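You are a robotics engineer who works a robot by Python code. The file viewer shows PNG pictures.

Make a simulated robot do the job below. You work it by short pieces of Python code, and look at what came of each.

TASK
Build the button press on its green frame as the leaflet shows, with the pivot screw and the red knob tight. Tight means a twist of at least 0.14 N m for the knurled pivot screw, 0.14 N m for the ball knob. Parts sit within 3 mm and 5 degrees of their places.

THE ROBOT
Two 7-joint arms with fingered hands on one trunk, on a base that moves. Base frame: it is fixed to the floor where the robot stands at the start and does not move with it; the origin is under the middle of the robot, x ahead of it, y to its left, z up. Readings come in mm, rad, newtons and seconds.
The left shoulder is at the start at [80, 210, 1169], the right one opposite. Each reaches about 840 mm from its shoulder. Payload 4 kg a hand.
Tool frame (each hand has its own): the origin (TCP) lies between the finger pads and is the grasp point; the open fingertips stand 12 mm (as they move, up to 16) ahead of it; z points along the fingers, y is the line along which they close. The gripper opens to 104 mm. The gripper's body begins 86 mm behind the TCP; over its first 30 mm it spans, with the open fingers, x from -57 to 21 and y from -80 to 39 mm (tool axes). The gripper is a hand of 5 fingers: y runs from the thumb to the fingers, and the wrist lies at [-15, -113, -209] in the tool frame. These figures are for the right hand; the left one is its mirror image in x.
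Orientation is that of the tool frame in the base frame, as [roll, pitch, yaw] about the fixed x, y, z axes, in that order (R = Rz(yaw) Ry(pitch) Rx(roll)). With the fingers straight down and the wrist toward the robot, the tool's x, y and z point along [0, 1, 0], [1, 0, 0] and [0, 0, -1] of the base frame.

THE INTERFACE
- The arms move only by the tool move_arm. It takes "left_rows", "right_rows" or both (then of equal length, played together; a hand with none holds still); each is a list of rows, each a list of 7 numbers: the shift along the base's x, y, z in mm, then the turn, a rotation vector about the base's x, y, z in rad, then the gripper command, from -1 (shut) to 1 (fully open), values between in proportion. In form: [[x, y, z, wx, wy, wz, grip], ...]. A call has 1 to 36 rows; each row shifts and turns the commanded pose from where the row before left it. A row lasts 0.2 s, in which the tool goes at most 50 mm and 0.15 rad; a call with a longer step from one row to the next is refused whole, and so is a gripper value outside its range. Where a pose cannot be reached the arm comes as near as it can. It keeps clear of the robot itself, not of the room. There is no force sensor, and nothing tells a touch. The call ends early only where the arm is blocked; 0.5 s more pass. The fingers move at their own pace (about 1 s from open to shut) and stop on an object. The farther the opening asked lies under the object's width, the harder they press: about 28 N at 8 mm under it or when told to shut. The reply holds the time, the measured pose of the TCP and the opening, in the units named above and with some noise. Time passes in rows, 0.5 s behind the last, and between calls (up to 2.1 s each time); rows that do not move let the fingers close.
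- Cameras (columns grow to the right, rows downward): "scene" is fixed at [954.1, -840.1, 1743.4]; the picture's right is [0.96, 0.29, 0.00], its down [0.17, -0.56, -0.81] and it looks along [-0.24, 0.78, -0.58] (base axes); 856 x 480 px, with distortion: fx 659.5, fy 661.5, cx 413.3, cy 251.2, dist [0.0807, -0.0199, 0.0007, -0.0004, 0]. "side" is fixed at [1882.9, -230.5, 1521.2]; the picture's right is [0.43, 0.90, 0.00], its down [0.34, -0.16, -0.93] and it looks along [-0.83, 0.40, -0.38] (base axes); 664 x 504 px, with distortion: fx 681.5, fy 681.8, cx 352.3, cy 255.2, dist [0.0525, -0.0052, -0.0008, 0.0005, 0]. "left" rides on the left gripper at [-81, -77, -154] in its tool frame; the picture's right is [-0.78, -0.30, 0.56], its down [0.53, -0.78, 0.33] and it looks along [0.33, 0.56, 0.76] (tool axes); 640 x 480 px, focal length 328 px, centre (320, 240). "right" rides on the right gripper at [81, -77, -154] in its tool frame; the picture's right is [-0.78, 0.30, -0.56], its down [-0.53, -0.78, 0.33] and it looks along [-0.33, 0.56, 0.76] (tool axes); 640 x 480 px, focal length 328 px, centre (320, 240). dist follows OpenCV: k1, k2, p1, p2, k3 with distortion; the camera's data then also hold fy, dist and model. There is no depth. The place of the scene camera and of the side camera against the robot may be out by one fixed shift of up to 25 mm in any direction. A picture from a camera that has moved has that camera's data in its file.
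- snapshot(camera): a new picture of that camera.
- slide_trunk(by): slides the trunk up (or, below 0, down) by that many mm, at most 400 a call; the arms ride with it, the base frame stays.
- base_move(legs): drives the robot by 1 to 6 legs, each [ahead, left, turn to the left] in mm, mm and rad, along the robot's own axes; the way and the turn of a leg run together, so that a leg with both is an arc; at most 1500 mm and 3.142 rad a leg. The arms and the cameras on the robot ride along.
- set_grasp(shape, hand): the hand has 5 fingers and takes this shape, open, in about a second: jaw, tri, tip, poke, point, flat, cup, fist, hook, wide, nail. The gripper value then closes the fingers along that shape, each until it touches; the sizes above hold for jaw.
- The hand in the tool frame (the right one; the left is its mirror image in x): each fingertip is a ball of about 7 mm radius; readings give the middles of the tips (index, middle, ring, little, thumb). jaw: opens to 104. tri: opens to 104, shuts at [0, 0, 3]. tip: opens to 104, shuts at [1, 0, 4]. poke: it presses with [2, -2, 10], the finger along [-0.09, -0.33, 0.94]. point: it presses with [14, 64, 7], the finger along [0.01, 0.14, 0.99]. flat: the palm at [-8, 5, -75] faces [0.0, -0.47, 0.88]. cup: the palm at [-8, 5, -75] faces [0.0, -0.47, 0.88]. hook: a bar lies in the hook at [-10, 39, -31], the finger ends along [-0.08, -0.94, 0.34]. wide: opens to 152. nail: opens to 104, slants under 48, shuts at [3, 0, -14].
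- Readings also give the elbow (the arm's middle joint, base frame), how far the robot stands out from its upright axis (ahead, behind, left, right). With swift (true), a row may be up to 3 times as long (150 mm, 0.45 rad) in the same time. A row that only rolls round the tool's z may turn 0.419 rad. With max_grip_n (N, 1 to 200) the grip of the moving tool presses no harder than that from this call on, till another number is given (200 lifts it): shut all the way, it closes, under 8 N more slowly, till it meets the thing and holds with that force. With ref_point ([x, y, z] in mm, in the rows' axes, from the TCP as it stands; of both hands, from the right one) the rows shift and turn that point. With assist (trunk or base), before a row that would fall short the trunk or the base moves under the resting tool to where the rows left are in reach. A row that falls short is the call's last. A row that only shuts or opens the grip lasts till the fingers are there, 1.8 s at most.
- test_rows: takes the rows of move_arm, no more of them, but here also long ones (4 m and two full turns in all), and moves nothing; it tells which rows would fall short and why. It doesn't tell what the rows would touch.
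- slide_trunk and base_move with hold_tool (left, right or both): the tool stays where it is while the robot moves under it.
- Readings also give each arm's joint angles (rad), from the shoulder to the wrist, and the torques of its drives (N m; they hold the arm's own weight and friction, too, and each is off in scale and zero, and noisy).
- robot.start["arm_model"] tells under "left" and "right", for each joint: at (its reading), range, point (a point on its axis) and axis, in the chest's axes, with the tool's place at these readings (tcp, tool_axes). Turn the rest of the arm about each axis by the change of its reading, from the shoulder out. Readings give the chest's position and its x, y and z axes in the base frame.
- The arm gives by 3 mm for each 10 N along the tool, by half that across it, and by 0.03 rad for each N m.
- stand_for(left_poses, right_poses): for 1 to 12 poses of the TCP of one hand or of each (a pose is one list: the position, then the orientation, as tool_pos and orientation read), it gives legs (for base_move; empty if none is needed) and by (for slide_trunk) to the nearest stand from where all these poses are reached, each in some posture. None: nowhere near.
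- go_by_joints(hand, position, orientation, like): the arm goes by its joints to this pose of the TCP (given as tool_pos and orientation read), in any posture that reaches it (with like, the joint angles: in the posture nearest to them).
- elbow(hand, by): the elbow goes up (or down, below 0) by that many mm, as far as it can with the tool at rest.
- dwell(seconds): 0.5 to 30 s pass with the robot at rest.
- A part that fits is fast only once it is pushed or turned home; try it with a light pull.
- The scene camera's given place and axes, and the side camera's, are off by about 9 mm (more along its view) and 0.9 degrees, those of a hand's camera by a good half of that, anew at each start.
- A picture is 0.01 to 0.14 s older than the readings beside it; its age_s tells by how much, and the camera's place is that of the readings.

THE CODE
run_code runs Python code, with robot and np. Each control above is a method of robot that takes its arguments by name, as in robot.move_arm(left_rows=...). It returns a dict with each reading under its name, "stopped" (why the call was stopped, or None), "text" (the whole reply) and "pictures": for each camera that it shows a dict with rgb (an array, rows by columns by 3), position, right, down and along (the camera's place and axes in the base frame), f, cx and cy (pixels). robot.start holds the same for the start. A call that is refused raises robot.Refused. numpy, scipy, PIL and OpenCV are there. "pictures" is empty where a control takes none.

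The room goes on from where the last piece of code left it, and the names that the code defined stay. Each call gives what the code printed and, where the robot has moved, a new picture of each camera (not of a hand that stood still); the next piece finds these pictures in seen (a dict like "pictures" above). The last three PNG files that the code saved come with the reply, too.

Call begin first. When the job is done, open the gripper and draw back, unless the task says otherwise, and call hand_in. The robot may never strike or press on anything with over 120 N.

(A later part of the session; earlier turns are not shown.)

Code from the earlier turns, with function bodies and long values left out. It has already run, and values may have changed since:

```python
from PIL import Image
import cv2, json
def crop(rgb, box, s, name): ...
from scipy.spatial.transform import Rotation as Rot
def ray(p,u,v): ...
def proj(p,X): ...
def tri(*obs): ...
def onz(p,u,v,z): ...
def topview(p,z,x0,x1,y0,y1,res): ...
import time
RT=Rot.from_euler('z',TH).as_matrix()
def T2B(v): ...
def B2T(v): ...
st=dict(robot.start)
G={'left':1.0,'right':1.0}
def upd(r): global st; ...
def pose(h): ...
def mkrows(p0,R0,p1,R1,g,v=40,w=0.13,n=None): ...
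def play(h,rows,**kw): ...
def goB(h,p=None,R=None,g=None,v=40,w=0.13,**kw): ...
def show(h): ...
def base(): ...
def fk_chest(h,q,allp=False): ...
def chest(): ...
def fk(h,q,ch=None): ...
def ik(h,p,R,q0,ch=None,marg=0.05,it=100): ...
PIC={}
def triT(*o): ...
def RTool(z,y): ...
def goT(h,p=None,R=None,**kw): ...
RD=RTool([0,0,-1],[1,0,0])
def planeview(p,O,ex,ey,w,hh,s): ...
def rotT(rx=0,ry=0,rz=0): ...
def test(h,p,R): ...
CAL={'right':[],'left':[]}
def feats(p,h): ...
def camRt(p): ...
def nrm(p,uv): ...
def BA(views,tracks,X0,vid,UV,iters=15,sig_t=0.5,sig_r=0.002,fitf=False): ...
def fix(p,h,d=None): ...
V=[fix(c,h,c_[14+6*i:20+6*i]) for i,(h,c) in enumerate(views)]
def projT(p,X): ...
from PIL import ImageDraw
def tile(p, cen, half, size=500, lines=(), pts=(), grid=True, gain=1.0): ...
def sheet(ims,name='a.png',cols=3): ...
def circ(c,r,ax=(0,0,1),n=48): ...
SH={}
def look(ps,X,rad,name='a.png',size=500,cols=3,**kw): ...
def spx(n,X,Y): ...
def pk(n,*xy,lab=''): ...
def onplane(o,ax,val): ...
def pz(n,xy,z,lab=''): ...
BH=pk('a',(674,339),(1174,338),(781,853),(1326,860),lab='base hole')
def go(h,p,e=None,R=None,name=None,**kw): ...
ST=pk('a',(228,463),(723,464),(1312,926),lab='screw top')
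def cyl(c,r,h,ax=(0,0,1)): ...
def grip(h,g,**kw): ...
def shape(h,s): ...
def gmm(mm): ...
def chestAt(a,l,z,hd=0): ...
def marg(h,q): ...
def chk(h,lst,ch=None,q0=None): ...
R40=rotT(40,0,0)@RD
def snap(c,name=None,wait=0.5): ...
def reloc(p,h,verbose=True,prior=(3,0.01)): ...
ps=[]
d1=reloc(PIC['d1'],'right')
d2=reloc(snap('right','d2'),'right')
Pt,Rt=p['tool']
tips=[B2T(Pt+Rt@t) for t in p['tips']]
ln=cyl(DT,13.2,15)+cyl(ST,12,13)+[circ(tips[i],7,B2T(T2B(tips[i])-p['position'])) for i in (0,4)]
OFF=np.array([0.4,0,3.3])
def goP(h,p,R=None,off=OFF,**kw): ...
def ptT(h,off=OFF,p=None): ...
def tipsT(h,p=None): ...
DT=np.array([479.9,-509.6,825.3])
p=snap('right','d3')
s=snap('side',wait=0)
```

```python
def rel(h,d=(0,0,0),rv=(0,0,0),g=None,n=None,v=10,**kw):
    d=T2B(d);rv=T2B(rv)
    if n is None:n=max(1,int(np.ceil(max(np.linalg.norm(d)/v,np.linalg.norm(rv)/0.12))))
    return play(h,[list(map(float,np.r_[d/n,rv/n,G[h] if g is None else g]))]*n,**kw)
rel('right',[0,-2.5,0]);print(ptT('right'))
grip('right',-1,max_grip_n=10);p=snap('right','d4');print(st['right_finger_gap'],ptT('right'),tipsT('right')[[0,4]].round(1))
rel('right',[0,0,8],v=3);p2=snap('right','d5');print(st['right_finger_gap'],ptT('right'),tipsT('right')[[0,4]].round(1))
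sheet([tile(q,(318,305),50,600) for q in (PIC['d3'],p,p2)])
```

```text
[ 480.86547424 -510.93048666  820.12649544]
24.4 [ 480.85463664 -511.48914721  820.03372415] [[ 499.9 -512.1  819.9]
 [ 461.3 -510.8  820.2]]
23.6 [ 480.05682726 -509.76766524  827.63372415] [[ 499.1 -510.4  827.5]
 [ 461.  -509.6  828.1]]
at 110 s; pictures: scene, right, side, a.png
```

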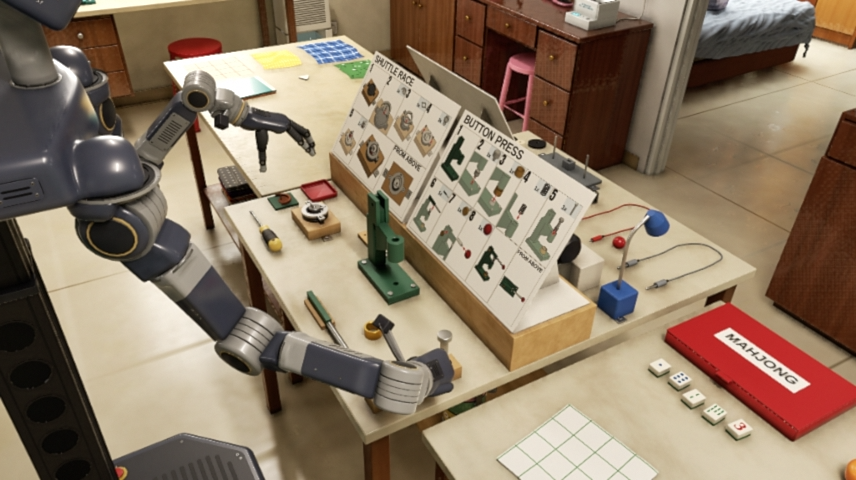

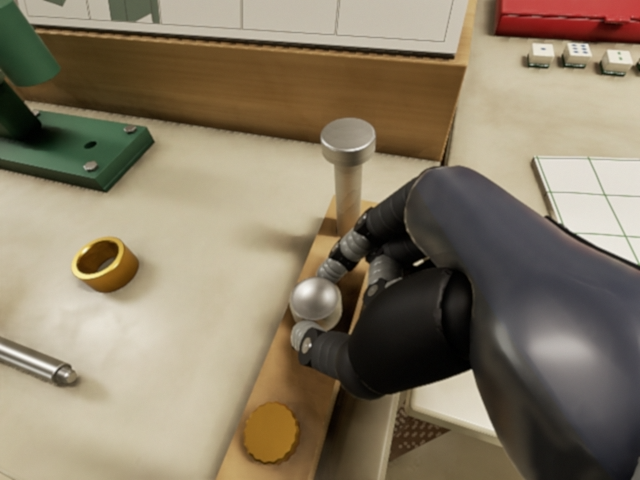

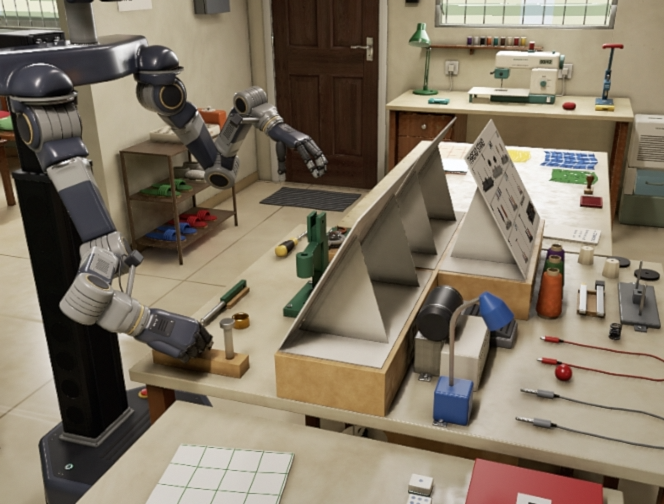

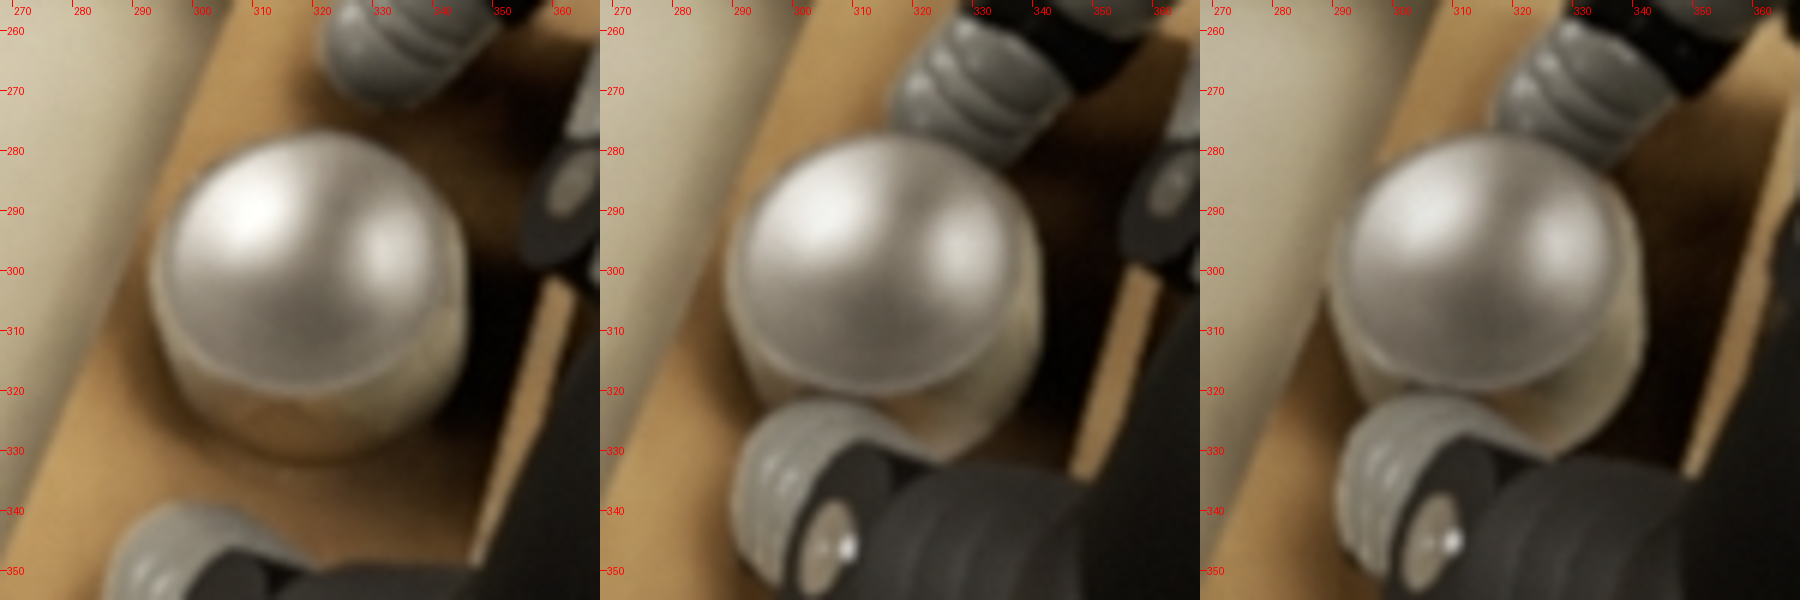

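```python
rel('right',[0,0,30],v=6)
ZT=781
BOX={'table':([346,-557,700],[1368,300,ZT]),'lbox':([665,-557,ZT],[1000,300,886]),'fbase':([553,-270,ZT],[631,-105,806]),'col':([575,-172,ZT],[612,-112,990]),'arm':([574,-249,860],[611,-170,940]),'block':([385,-527,ZT],[575,-490,826]),'ram':([529,-522,ZT],[556,-495,893]),'collar':([462,-355,ZT],[500,-318,803]),'lever':([390,-375,ZT],[428,-170,803]),'shuttle':([450,0,ZT],[560,160,835]),'sd':([370,0,ZT],[420,230,812])}
def dist_env(Ps,skip=()):
    Ps=np.atleast_2d(Ps);out={}
    for k,(lo,hi) in BOX.items():
        if k in skip:continue
        d=np.maximum(np.maximum(np.array(lo)-Ps,Ps-np.array(hi)),0);out[k]=np.linalg.norm(d,axis=1)
    n=np.array([-0.880,0,0.474]);d=(Ps-[670,0,885])@n;out['leaflet']=np.hypot(np.maximum(d,0),np.maximum(np.maximum(Ps[:,2]-1155,Ps[:,1]*-1-562),0))
    return out
HS=np.array([[0,0,3,12],[0,25,-10,14],[0,-25,-10,14],[0,-40,-45,18],[0,-45,-80,24],[3,38,-40,13],[-12,25,-35,14],[-28,22,-38,14],[-44,18,-45,14],[2,28,-75,20],[-20,25,-75,20],[-42,20,-78,18],[-2,-10,-105,26],[-35,-10,-105,25],[-15,-45,-130,38],[-15,-80,-168,42],[-15,-113,-209,52],[81,-77,-154,26],[45,-85,-165,14]],float)
def spheres(h,q,ch=None):
    P,R,pts=fk(h,q,ch);hs=HS.copy()
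    if h=='left':hs[:,0]*=-1
    c=P+hs[:,:3]@R.T;r=hs[:,3]
    fa=np.array([pts[3]+(pts[5]-pts[3])*t for t in np.linspace(0,1,6)]);ua=np.array([pts[1]+(pts[3]-pts[1])*t for t in np.linspace(0.3,0.9,4)])
    return np.vstack([c,fa,ua])@RT,np.r_[r,[62,50,45,45,45,50],[55]*4]
def clear(h,q,ch=None,skip=(),first=0):
    c,r=spheres(h,q,ch);o=dist_env(c[first:],skip);k=min(o,key=lambda k:(o[k]-r[first:]).min());return round(float((o[k]-r[first:]).min()),1),k
def camtool(h):
    p=V[0] if h=='right' else V[9];p0=fix(CAL[h][0],h);P,R=CAL[h][0]['tool'];Rc,t=camRt(p0);return R.T@Rc,R.T@(t-P)
CT_={h:camtool(h) for h in('left','right')}
def aim(h,C,X,uv,roll):
    Rc,tc=CT_[h];d=T2B(np.array(X,float)-C);d/=np.linalg.norm(d)
    r=np.array([(uv[0]-320)/328.2,(uv[1]-240)/328.2,1]);r/=np.linalg.norm(r)
    e=np.cross(d,[0,0,1.]);e/=np.linalg.norm(e);A=np.c_[e,np.cross(d,e),d]
    f=np.array([1.,0,0]);f-=r*(f@r);f/=np.linalg.norm(f);B=np.c_[f,np.cross(r,f),r]
    Rw=A@Rot.from_euler('z',np.radians(roll)).as_matrix()@B.T;R=Rw@Rc.T
    return B2T(T2B(C)-R@tc),R
def other_clear(h,q,oq,ch=None):
    o='left' if h=='right' else 'right';c,r=spheres(h,q,ch);c2,r2=spheres(o,oq,ch)
    return (np.linalg.norm(c[:,None]-c2[None],axis=2)-r[:,None]-r2[None]).min()
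def findview(h,Cs,X,oq=None,uvs=None,rolls=range(-90,91,30),top=5,ch=None,minclear=25):
    uvs=uvs or [(470,200),(540,300),(420,110),(540,120)]
    if h=='right':uvs=[(640-u,v) for u,v in uvs]
    q0=np.array(st[h+'_joint angles']);out=[]
    for C in Cs:
        for uv in uvs:
            for ro in rolls:
                p,R=aim(h,np.array(C,float),X,uv,ro);q,e=ik(h,T2B(p),R,q0,ch,marg=0.12,it=40)
                if e>2e-3:continue
                cl,k=clear(h,q,ch);oc=other_clear(h,q,oq,ch) if oq is not None else 999
                if cl<minclear or oc<30:continue
                out.append((min(cl,50)+min(oc,60)/2+40*min(marg(h,q).min(),0.6)-8*np.abs(q-q0).max(),C,uv,ro,p,R,q,cl,k,oc))
    out.sort(key=lambda x:-x[0])
    for o in out[:top]:print(round(o[0]),o[1],o[2],o[3],'tcp',o[4].round(),'q',o[6].round(2),'clear',o[7],o[8],'other',round(o[9]))
    return out
qR,e=ik('right',T2B([592,-230,825]),R40,st['right_joint angles']);print(clear('right',qR,first=3))
VW=findview('left',[(400,-150,880),(420,-130,900),(380,-170,900),(400,-110,870)],[592,-230,810],qR)
```

```text
(6.1, 'arm')
at 112 s; pictures: scene, right, side
```

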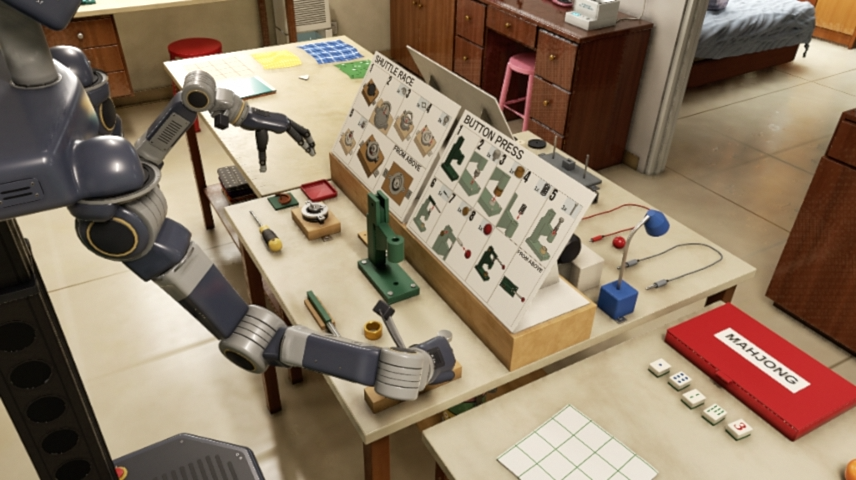

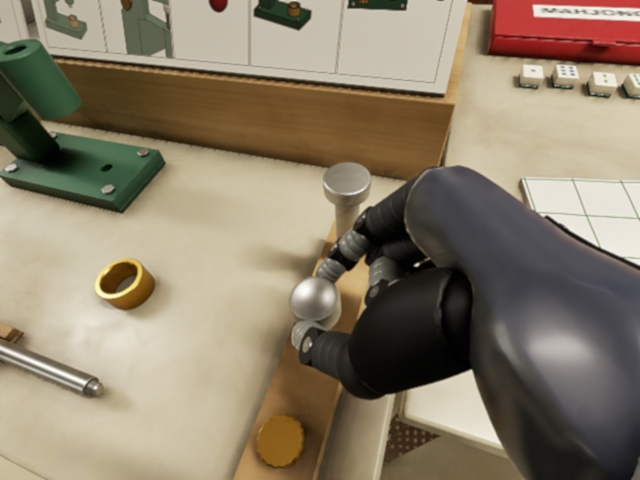

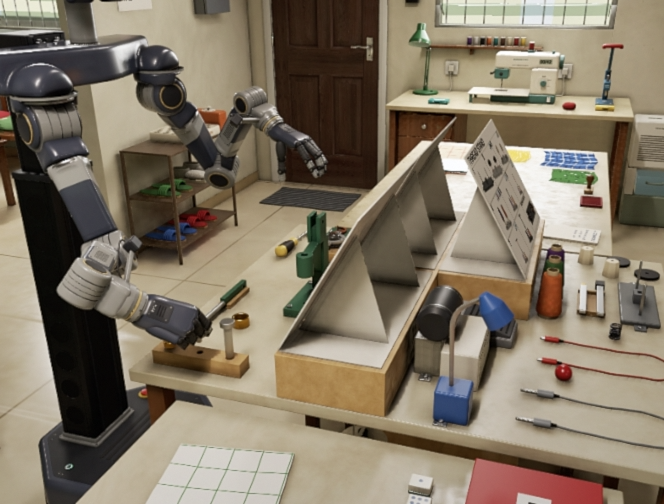

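```python
t0=time.time()
VW=findview('left',[(360,-120,900),(400,-100,920),(340,-150,900),(420,-110,940),(380,-60,900)],[592,-230,810],qR,uvs=[(470,200),(540,300),(560,150),(540,400)],rolls=range(-180,180,30),minclear=15,top=10)
print(time.time()-t0)
for ro in range(-180,180,30):
    p,R=aim('left',np.array([380,-120,900.]),[592,-230,810],(520,250),ro);q,e=ik('left',T2B(p),R,st['left_joint angles'])
    print(ro,p.round(),B2T(R[:,2]).round(2),B2T(R[:,1]).round(2),round(e,3),q.round(2),clear('left',q))
```

```text
87 (380, -60, 900) (470, 200) -180 tcp [ 464. -231.  904.] q [ 0.54  0.92 -2.01  1.79 -0.34 -0.64 -1.13] clear 47.6 lever other 56
87 (380, -60, 900) (470, 200) 150 tcp [ 498. -207.  935.] q [ 0.68  0.85 -1.85  1.82 -0.14 -0.48 -0.95] clear 61.6 arm other 44
86 (380, -60, 900) (540, 300) 150 tcp [ 450. -238.  905.] q [ 0.6   1.05 -1.93  1.81  0.4  -0.35 -1.33] clear 71.8 lever other 48
85 (380, -60, 900) (540, 400) 120 tcp [ 451. -237.  911.] q [ 0.63  1.1  -1.86  1.71  1.71 -0.27 -2.2 ] clear 85.8 sd other 62
83 (380, -60, 900) (540, 300) 120 tcp [ 486. -214.  943.] q [ 0.73  1.05 -1.89  1.76  0.7  -0.06 -1.2 ] clear 71.0 arm other 41
82 (380, -60, 900) (560, 150) -180 tcp [ 437. -239.  937.] q [ 0.72  0.87 -2.05  1.85 -0.55 -0.36 -1.02] clear 77.3 lever other 43
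80 (380, -60, 900) (560, 150) 150 tcp [ 482. -203.  976.] q [ 0.89  0.72 -1.9   1.87 -0.37 -0.21 -0.86] clear 82.0 col other 32
79 (340, -150, 900) (560, 150) 90 tcp [ 521. -119.  955.] q [ 1.24  0.13 -1.96  1.83 -1.12 -0.54  0.26] clear 39.0 col other 69
76 (420, -110, 940) (560, 150) 30 tcp [582. -61. 850.] q [ 0.75  0.32 -1.2   1.61 -0.08 -0.6   0.37] clear 29.3 col other 143
76 (340, -150, 900) (470, 200) 30 tcp [ 514. -101.  838.] q [ 0.85 -0.31 -1.    1.66  0.26 -0.11 -0.48] clear 33.1 table other 116
2.1074941158294678
-180 [ 473. -285.  873.] [ 0.92 -0.4  -0.04] [-0.24 -0.47 -0.85] 0.0 [ 0.17  1.01 -1.88  1.61 -0.02 -0.81 -1.13] (24.4, 'lever')
-150 [ 455. -277.  821.] [ 0.84 -0.54 -0.05] [-0.07 -0.03 -1.  ] 0.067 [-1.82  0.44  1.37  1.49 -0.22 -0.75  2.95] (-20.0, 'lever')
-120 [ 452. -245.  775.] [ 0.74 -0.65 -0.13] [ 0.18  0.39 -0.9 ] 0.0 [ 1.19 -0.78 -1.18  1.45 -0.34 -0.39  2.05] (-22.9, 'table')
-90 [ 465. -198.  747.] [ 0.66 -0.7  -0.27] [ 0.45  0.66 -0.6 ] 0.0 [ 1.26 -0.78 -1.03  1.39  0.08 -0.16  1.05] (-26.0, 'table')
-60 [ 490. -148.  746.] [ 0.61 -0.67 -0.42] [ 0.67  0.72 -0.16] 0.0 [ 1.18 -0.56 -1.08  1.36  0.46 -0.03  0.42] (-25.0, 'table')
-30 [ 521. -109.  771.] [ 0.61 -0.56 -0.56] [0.78 0.56 0.29] 0.0 [ 1.01 -0.29 -1.11  1.39  0.73  0.06 -0.05] (-14.4, 'table')
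0 [549. -91. 816.] [ 0.66 -0.42 -0.63] [0.74 0.21 0.64] 0.0 [ 0.5  -0.07 -0.76  1.45  0.73  0.08 -0.31] (3.1, 'fbase')
30 [567. -99. 868.] [ 0.73 -0.27 -0.62] [ 0.58 -0.24  0.78] 0.0 [ 1.19  0.16 -1.6   1.53  1.33  0.05 -1.19] (-4.1, 'col')
60 [ 570. -131.  914.] [ 0.83 -0.16 -0.54] [ 0.32 -0.65  0.69] 0.0 [ 0.9   0.3  -1.43  1.61  0.2  -0.1  -0.41] (-9.8, 'col')
90 [ 557. -178.  941.] [ 0.91 -0.12 -0.4 ] [ 0.05 -0.92  0.38] 0.0 [ 0.73  0.52 -1.5   1.68 -0.01 -0.25 -0.46] (1.8, 'arm')
120 [ 532. -228.  943.] [ 0.96 -0.15 -0.24] [-0.17 -0.98 -0.05] 0.0 [ 0.54  0.75 -1.61  1.7  -0.09 -0.44 -0.6 ] (27.0, 'arm')
150 [ 501. -267.  917.] [ 0.96 -0.25 -0.11] [-0.27 -0.82 -0.51] 0.0 [ 0.35  0.92 -1.75  1.68 -0.07 -0.64 -0.83] (60.4, 'arm')
at 112 s; pictures: none, as the robot has not moved
```

```python
from scipy.spatial.transform import Slerp
def pathchk(h,wps,skip=(),first=0,verbose=True):
    p0,R0=pose(h);q=np.array(st[h+'_joint angles']);o='left' if h=='right' else 'right';res=[]
    for p,R in wps:
        p1=T2B(p);R=R0 if R is None else R;rv=Rot.from_matrix(R@R0.T).as_rotvec();n=max(2,int(max(np.linalg.norm(p1-p0)/15,np.linalg.norm(rv)/0.08)))
        w=(1e9,'');oc=1e9;em=0
        for t in np.linspace(0,1,n+1)[1:]:
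            q,e=ik(h,p0+(p1-p0)*t,Rot.from_rotvec(rv*t).as_matrix()@R0,q,marg=0.02,it=30);em=max(em,e);w=min(w,clear(h,q,skip=skip,first=first));oc=min(oc,other_clear(h,q,st[o+'_joint angles']))
        if verbose:print('path',np.round(p),'clear',w,'other',round(oc),'ik',round(em,3),q.round(2))
        res.append((w[0],oc,em));p0,R0=p1,R
    return res
LV=[o for o in VW if o[1]==(340,-150,900) and o[3]==30 and o[2]==(470,200)][0];LVp,LVR=LV[4],LV[5]
shape('left','tip');grip('left',gmm(20))
w=[([480,-50,930],LVR),(LVp,LVR)]
c=pathchk('left',w)
w2=[([480,-400,865],R40),([592,-310,850],R40)]
c2=pathchk('right',w2)
if min(x[0] for x in c+c2)>15:
    for p,R in w:goT('left',p,R,v=25)
    for p,R in w2:goP('right',p,R,v=20)
show('left');show('right')
```

```text
path [480 -50 930] clear (82.6, 'shuttle') other 240 ik 0.0 [ 0.94 -0.51 -0.88  2.07  0.5  -0.51 -0.85]
path [ 514. -101.  838.] clear (33.1, 'table') other 202 ik 0.0 [ 0.94 -0.36 -1.03  1.66  0.61 -0.14 -0.89]
path [ 480 -400  865] clear (-1.3, 'ram') other 348 ik 0.0 [ 0.12  0.34  0.6   1.58  0.71 -1.67 -0.33]
path [ 592 -310  850] clear (10.2, 'ram') other 326 ik 0.0 [-0.06  0.53  0.49  1.27  0.58 -1.34 -0.21]
left T pos [ 470.    60.2 1010.6] z [ 0.249 -0.07  -0.966] y [ 0.933 -0.249  0.259] gap 18.7 q [1.059, 0.67, -1.011, 2.192, 0.644, -1.492, 0.201]
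right T pos [ 478.8 -513.9  858.1] z [-0.002  0.644 -0.765] y [ 1.    -0.001 -0.004] gap 23.8 q [0.447, 0.585, 0.607, 1.258, 0.606, -1.81, -0.583]
at 116 s; pictures: scene, left, side
```

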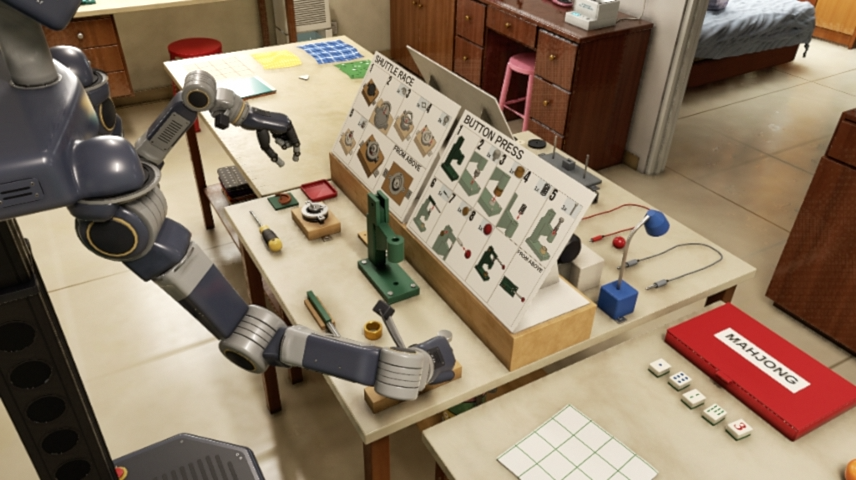

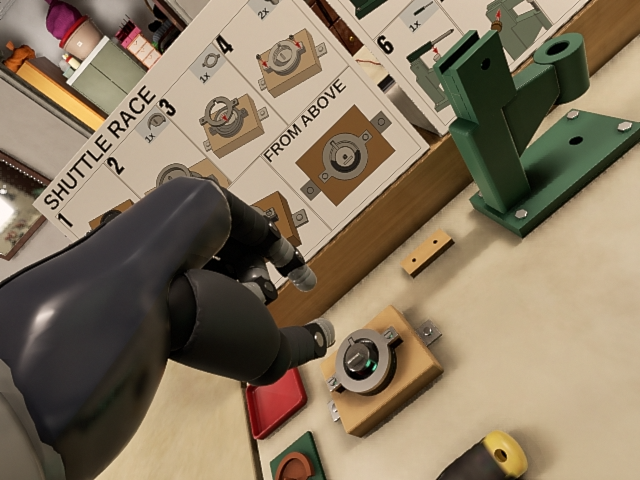

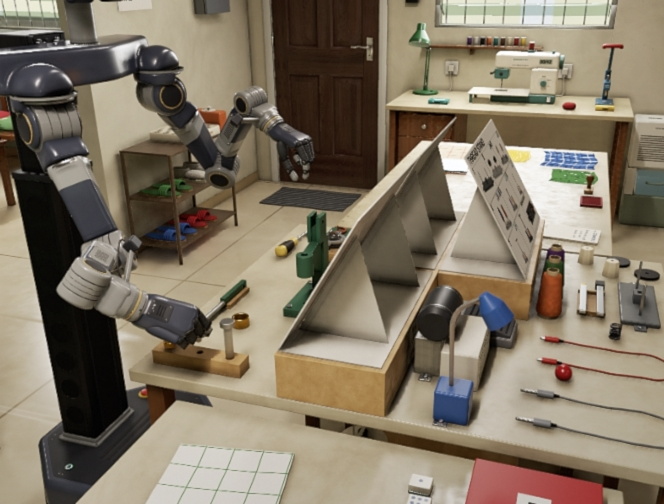

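```python
w2=[([455,-512,862],R40),([455,-340,865],R40),([592,-290,845],R40)]
c2=pathchk('right',w2)
if min(x[0] for x in c2[1:])>10:
    for p,R in w:goT('left',p,R,v=25)
    for p,R in w2:goP('right',p,R,v=20)
show('left');show('right')
pl=snap('left','e1');pr=snap('right','e2',wait=0)
look([pl,pr],[592,-265,825],70,'a.png',size=750,gain=1.3,pts=[ptT('right'),BH])
```

```text
path [ 455 -512  862] clear (15.0, 'ram') other 355 ik 0.0 [ 0.45  0.53  0.62  1.34  0.63 -1.86 -0.58]
path [ 455 -340  865] clear (21.9, 'block') other 351 ik 0.0 [-0.03  0.15  0.56  1.77  0.77 -1.54 -0.18]
path [ 592 -290  845] clear (17.3, 'leaflet') other 327 ik 0.0 [-0.09  0.5   0.46  1.28  0.59 -1.29 -0.17]
left T pos [513.7 -99.2 838.8] z [ 0.66  -0.171 -0.732] y [ 0.724 -0.115  0.68 ] gap 18.8 q [0.841, -0.325, -0.988, 1.677, 0.3, -0.12, -0.531]
right T pos [ 592.  -293.7  848.4] z [-0.003  0.645 -0.764] y [ 1.     0.004 -0.   ] gap 24.0 q [-0.089, 0.504, 0.473, 1.292, 0.588, -1.309, -0.173]
at 125 s; pictures: scene, right, left, side, a.png
```

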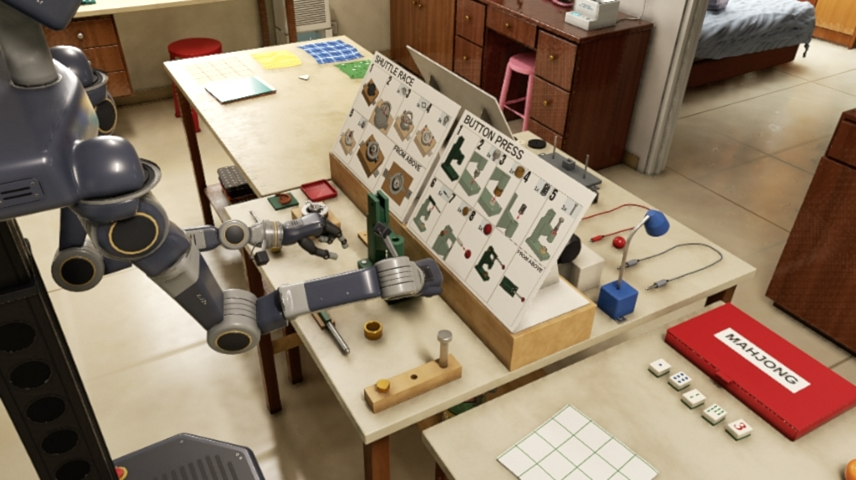

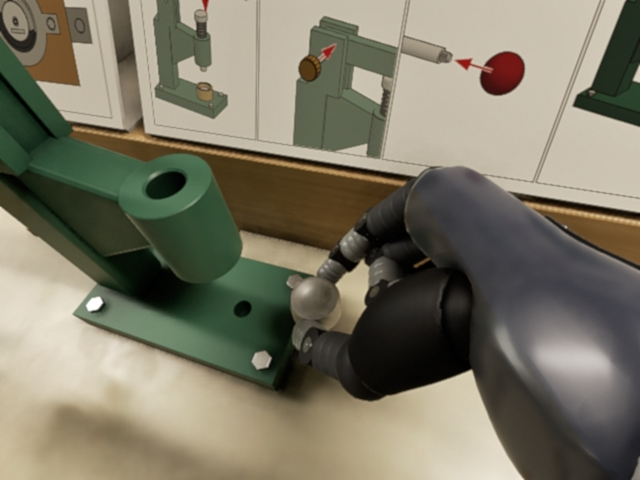

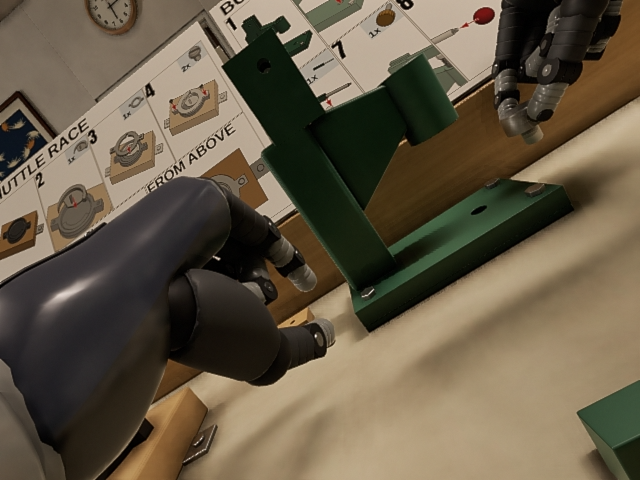

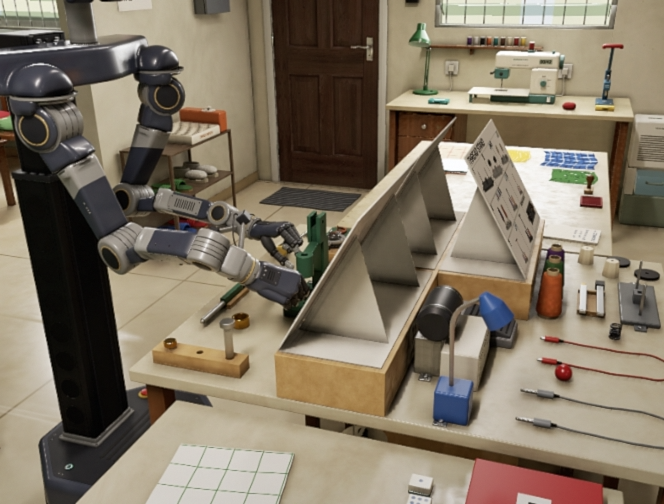

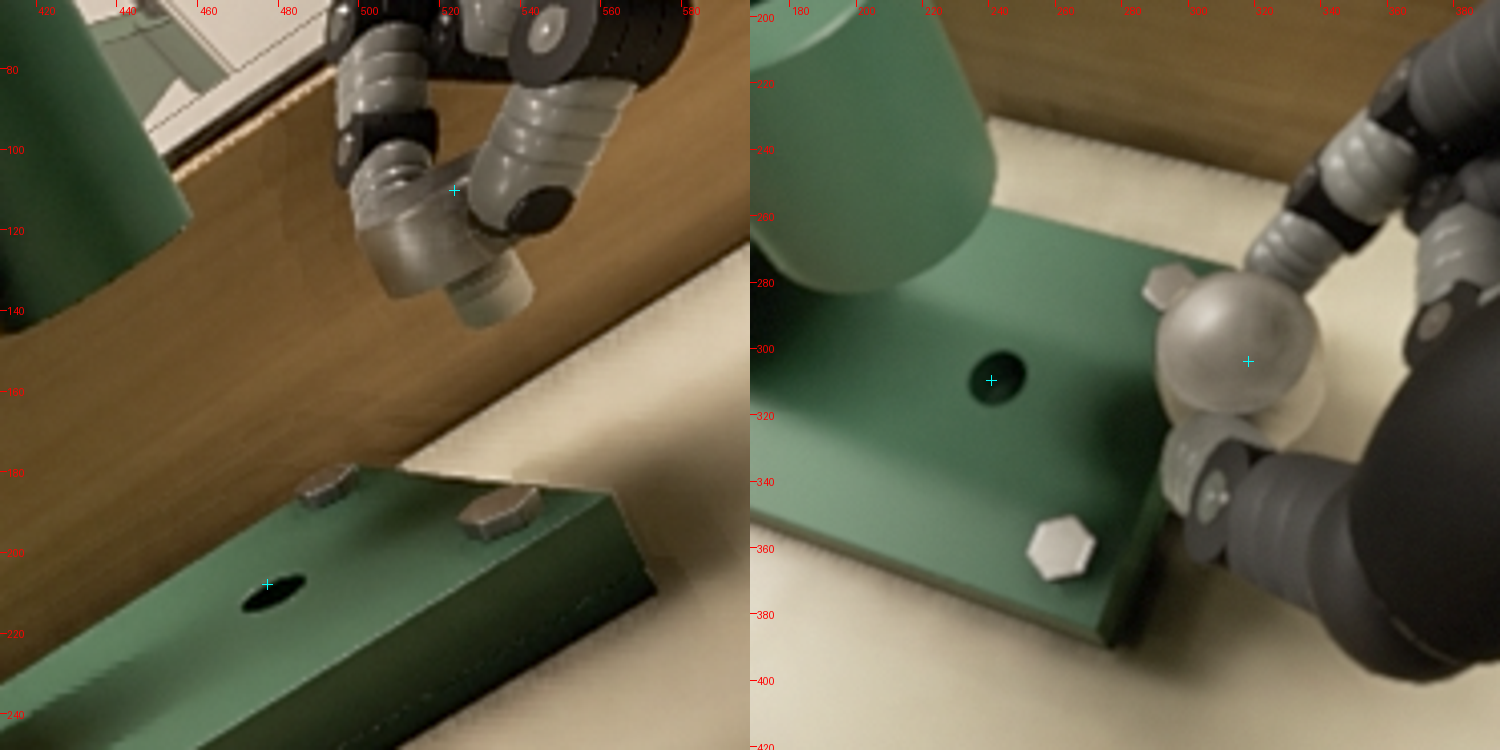

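```python
def virt(p,X,rad,size=600,up=(0,0,1),gain=1.3):
    o=np.array(p['position'],float);d=T2B(X)-o;D_=np.linalg.norm(d);d/=D_;r=np.cross(d,T2B(up));r/=np.linalg.norm(r);dn=np.cross(d,r);f=size/2*D_/rad
    u,v=np.meshgrid(np.arange(size)+.5,np.arange(size)+.5)
    Pn=o+1000*(d+((u-size/2)/f)[...,None]*r+((v-size/2)/f)[...,None]*dn);uv=(proj(p,Pn)-.5).astype(np.float32)
    a=cv2.remap(np.asarray(p['rgb']),uv[...,0],uv[...,1],cv2.INTER_CUBIC);a=(255*(a/255.)**(1/gain)).astype(np.uint8)
    return dict(position=o,right=r,down=dn,along=d,f=f,cx=size/2,cy=size/2,rgb=a)
def view(ps,X,rad,name='a.png',size=600,cols=3,lines=(),pts=(),lines2=(),**kw):
    ims=[];meta=[]
    for p in ps:
        q=virt(p,X,rad,size,**kw);im=Image.fromarray(q['rgb']);d=ImageDraw.Draw(im)
        for ls,col in((lines,(255,0,255)),(lines2,(255,255,0))):
            for ln in ls:d.line([tuple(x) for x in projT(q,ln)],fill=col,width=1)
        for Y in pts:
            u,v=projT(q,Y);d.line([(u-5,v),(u+5,v)],fill=(0,255,255));d.line([(u,v-5),(u,v+5)],fill=(0,255,255))
        d.text((4,4),'%.1f px/mm'%(size/2/rad),fill=(255,0,0));ims.append(im);meta.append((q,0,0,1))
    sheet(ims,name,cols);SH[name[0]]=(meta,size,min(cols,len(ps)))
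def align(p,X,obs):
    # turn camera p a little so that X lies on the ray obs=(pic,u,v)
    o,d=ray(*obs);w=T2B(X)-p['position'];w/=np.linalg.norm(w);Rn=Rot.from_rotvec(np.cross(d,w)).as_matrix()
    q=dict(p);q.update(right=Rn@p['right'],down=Rn@p['down'],along=Rn@p['along']);return q
def darkblob(p,X,rad,ax=(0,0,1),thr=0.5):
    # centre of a dark hole near X, measured in its own plane
    ax=np.array(ax,float);e1=np.cross(ax,[1,0,0] if abs(ax[0])<0.9 else [0,1,0]);e1/=np.linalg.norm(e1);e2=np.cross(ax,e1)
    s=np.arange(-rad,rad,0.1);A,B=np.meshgrid(s,s);Pn=np.array(X)+A[...,None]*e1+B[...,None]*e2;uv=(projT(p,Pn)-.5).astype(np.float32)
    g=cv2.remap(np.asarray(p['rgb'])[...,1].astype(np.float32),uv[...,0],uv[...,1],cv2.INTER_CUBIC)
    lo=np.percentile(g,3);hi=np.percentile(g,60);m=(g<lo+(hi-lo)*thr).astype(np.uint8);n,lb=cv2.connectedComponents(m);k=lb[len(s)//2,len(s)//2]
    m=lb==k;c=Pn[m].mean(0);return c,np.sqrt(m.sum()*0.01/np.pi)
def alignhole(p,X,rad=12,ax=(0,0,1)):
    c,r=darkblob(p,X,rad,ax);print('hole seen off by',(c-X).round(1),'r',r.round(2));return align(p,X,(p,*projT(p,c)))
pl=alignhole(PIC['e1'],BH);pr=alignhole(PIC['e2'],BH)
c=ptT('right',p=PIC['e2'])+[0,0.5,5.5];print(c)
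def diem(c,ax=(0,0,1)):
    ax=np.array(ax,float);ax/=np.linalg.norm(ax);return cyl(c,13.2,15,ax)+cyl(c-ax*15,5.5,11,ax)[1:]
view([pl,pr],c-[0,0,12],30,lines=diem(c),size=700)
```

```text
hole seen off by [ 1.3 -0.4 -0. ] r 12.22
hole seen off by [ 0.8 -1.1  0. ] r 6.1
[ 591.6005971  -290.65875901  851.63614129]
at 125 s; pictures: a.png
```

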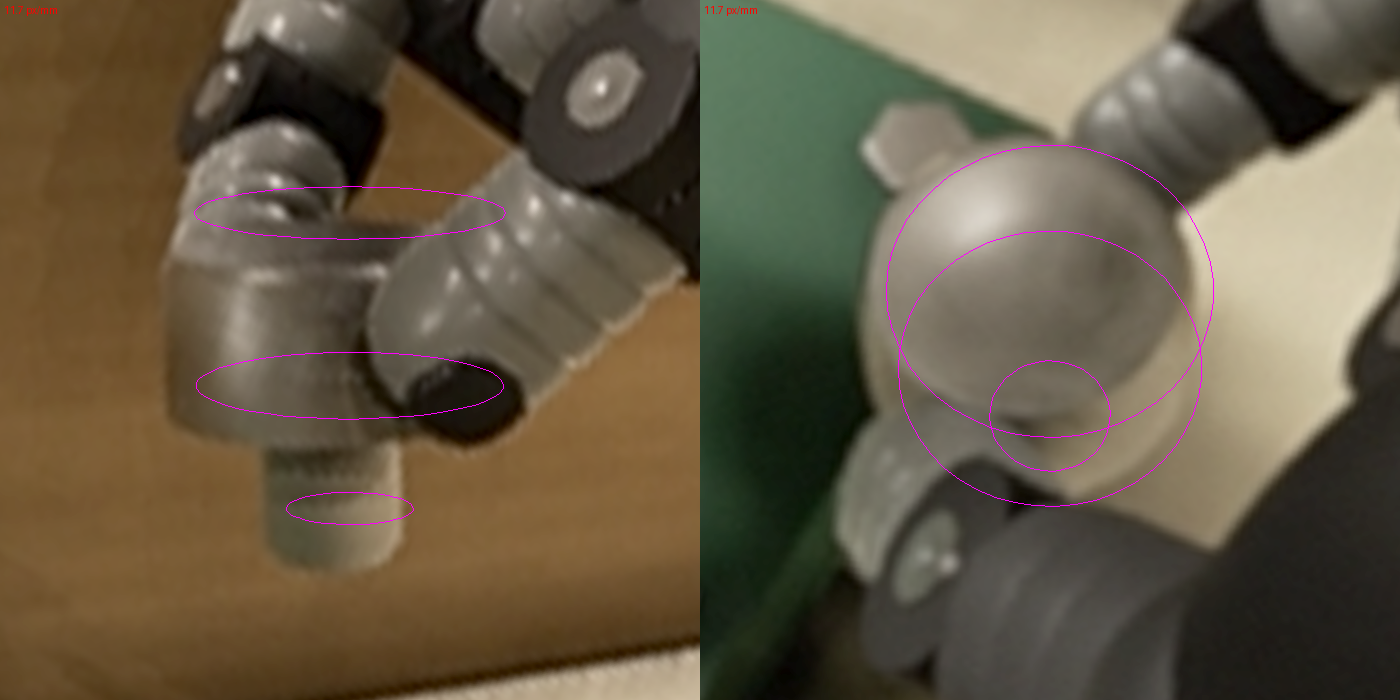

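```python
rel('right',[0,20,-10],v=8);rel('right',[-0.4,38,-6],v=8)
pl=snap('left','e3');pr=snap('right','e4',wait=0);print(ptT('right'))
view([pl,pr],BH+[0,0,15],30,size=700,lines=diem(BH+[0,0,32.5]),lines2=[circ(BH,6.2)],gain=1.6)
```

```text
[ 590.7118773  -232.91186916  829.83614129]
at 128 s; pictures: scene, right, side, a.png
```

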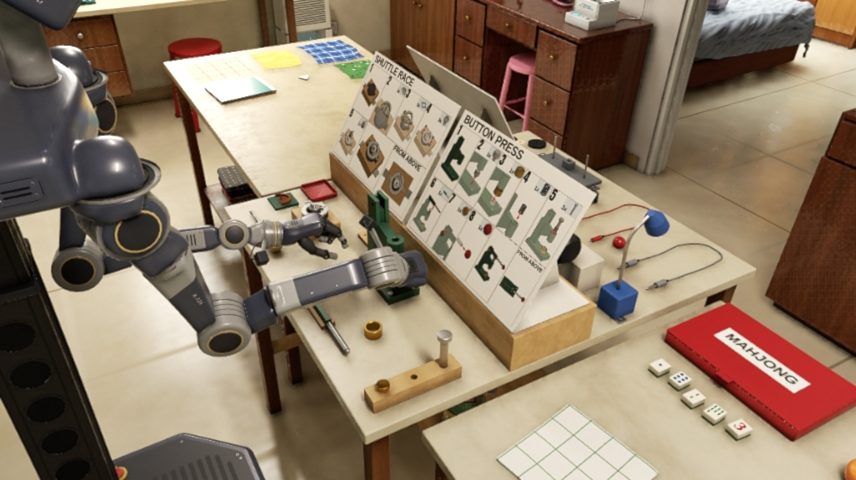

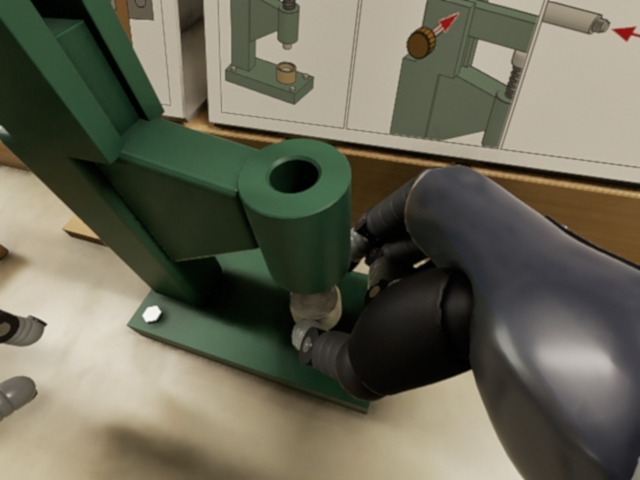

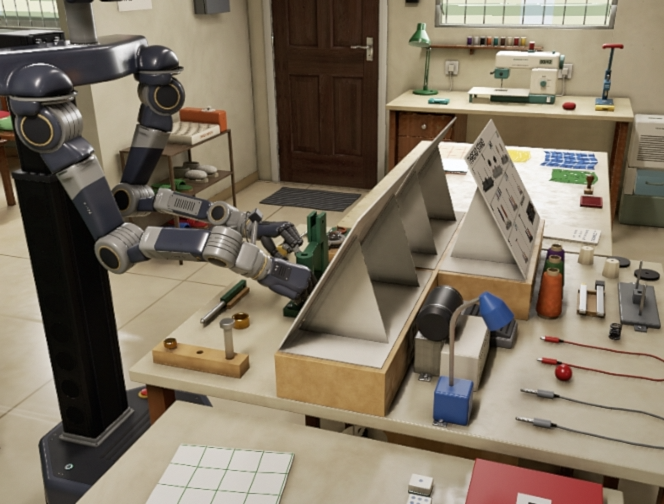

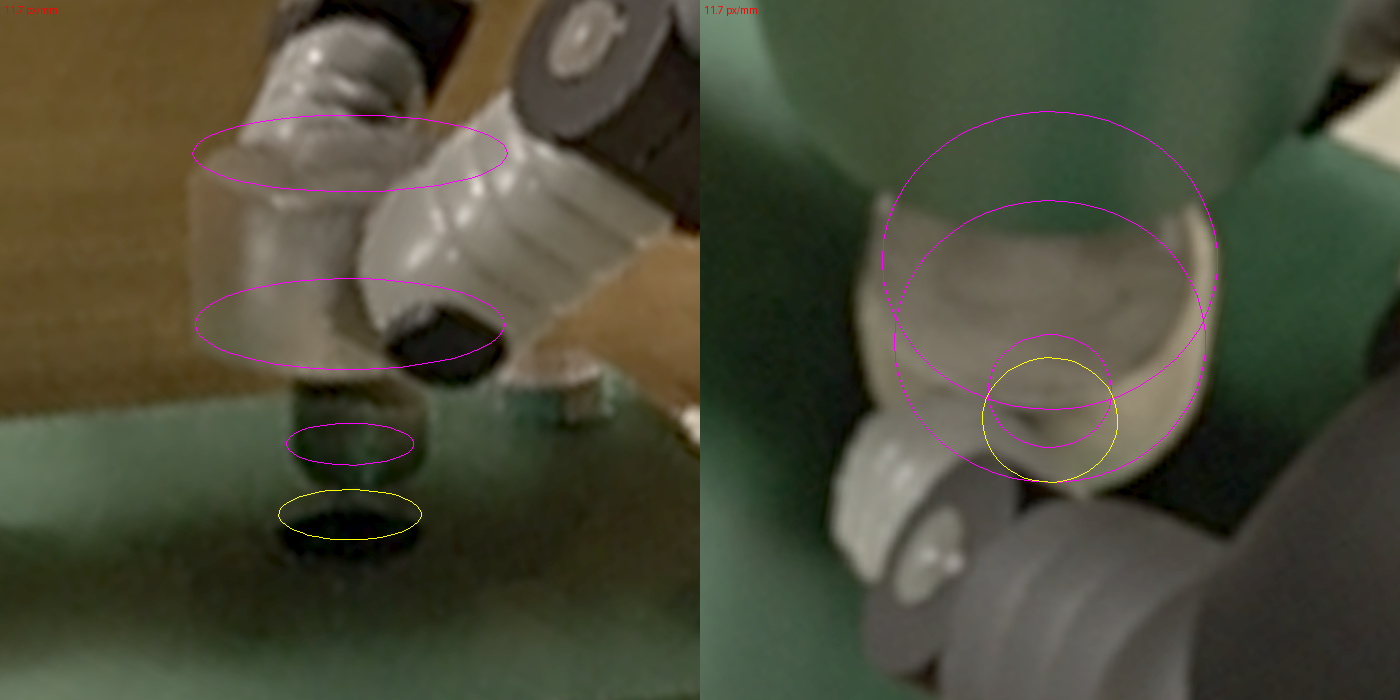

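```python
rel('right',[0.7,0.7,-3],v=2);ps=[snap('left')]
for dz in (-2.5,-2.5):
    rel('right',[0,0,dz],v=1);ps.append(snap('left'));print(ptT('right'),st['right_finger_gap'])
view(ps,BH+[0,0,12],26,size=520,gain=1.8)
```

```text
[ 592.87002293 -231.70256876  823.23614129] 24.2
[ 593.04914101 -230.4345322   820.23614129] 23.4
at 132 s; pictures: scene, right, side, a.png
```

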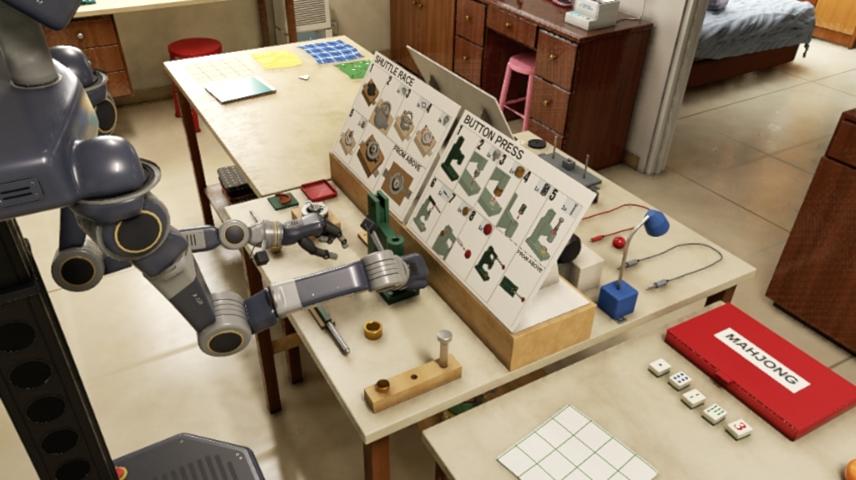

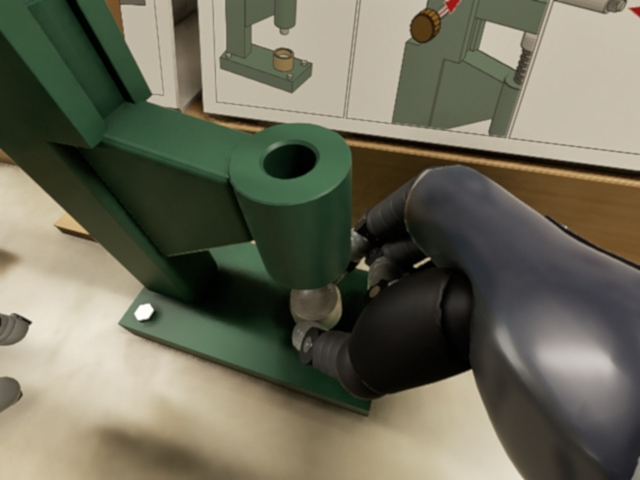

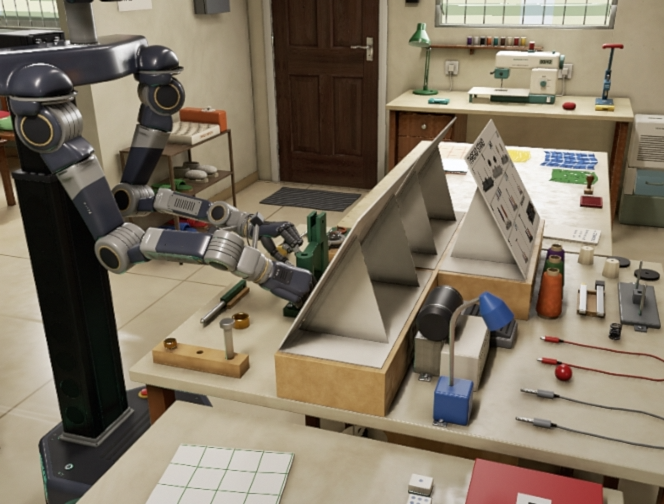

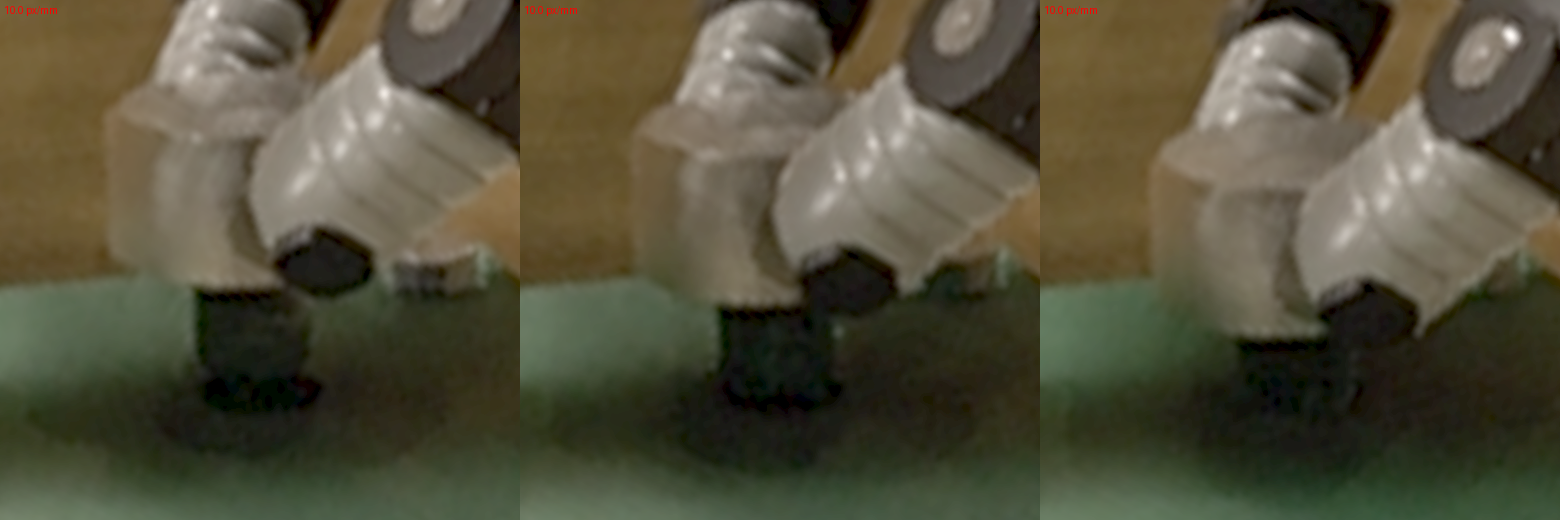

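```python
ps=[]
for dz in (-3,-3,-3):
    rel('right',[0,0,dz],v=1);ps.append(snap('left'));print(ptT('right'),st['right_finger_gap'])
view(ps,BH+[0,0,12],26,size=520,gain=1.8)
```

```text
[ 593.27821138 -232.13697333  818.33857631] 23.4
[ 592.49444311 -232.32593707  813.83857631] 23.4
[ 593.58610224 -231.29720954  811.73857631] 23.4
at 137 s; pictures: scene, right, side, a.png
```

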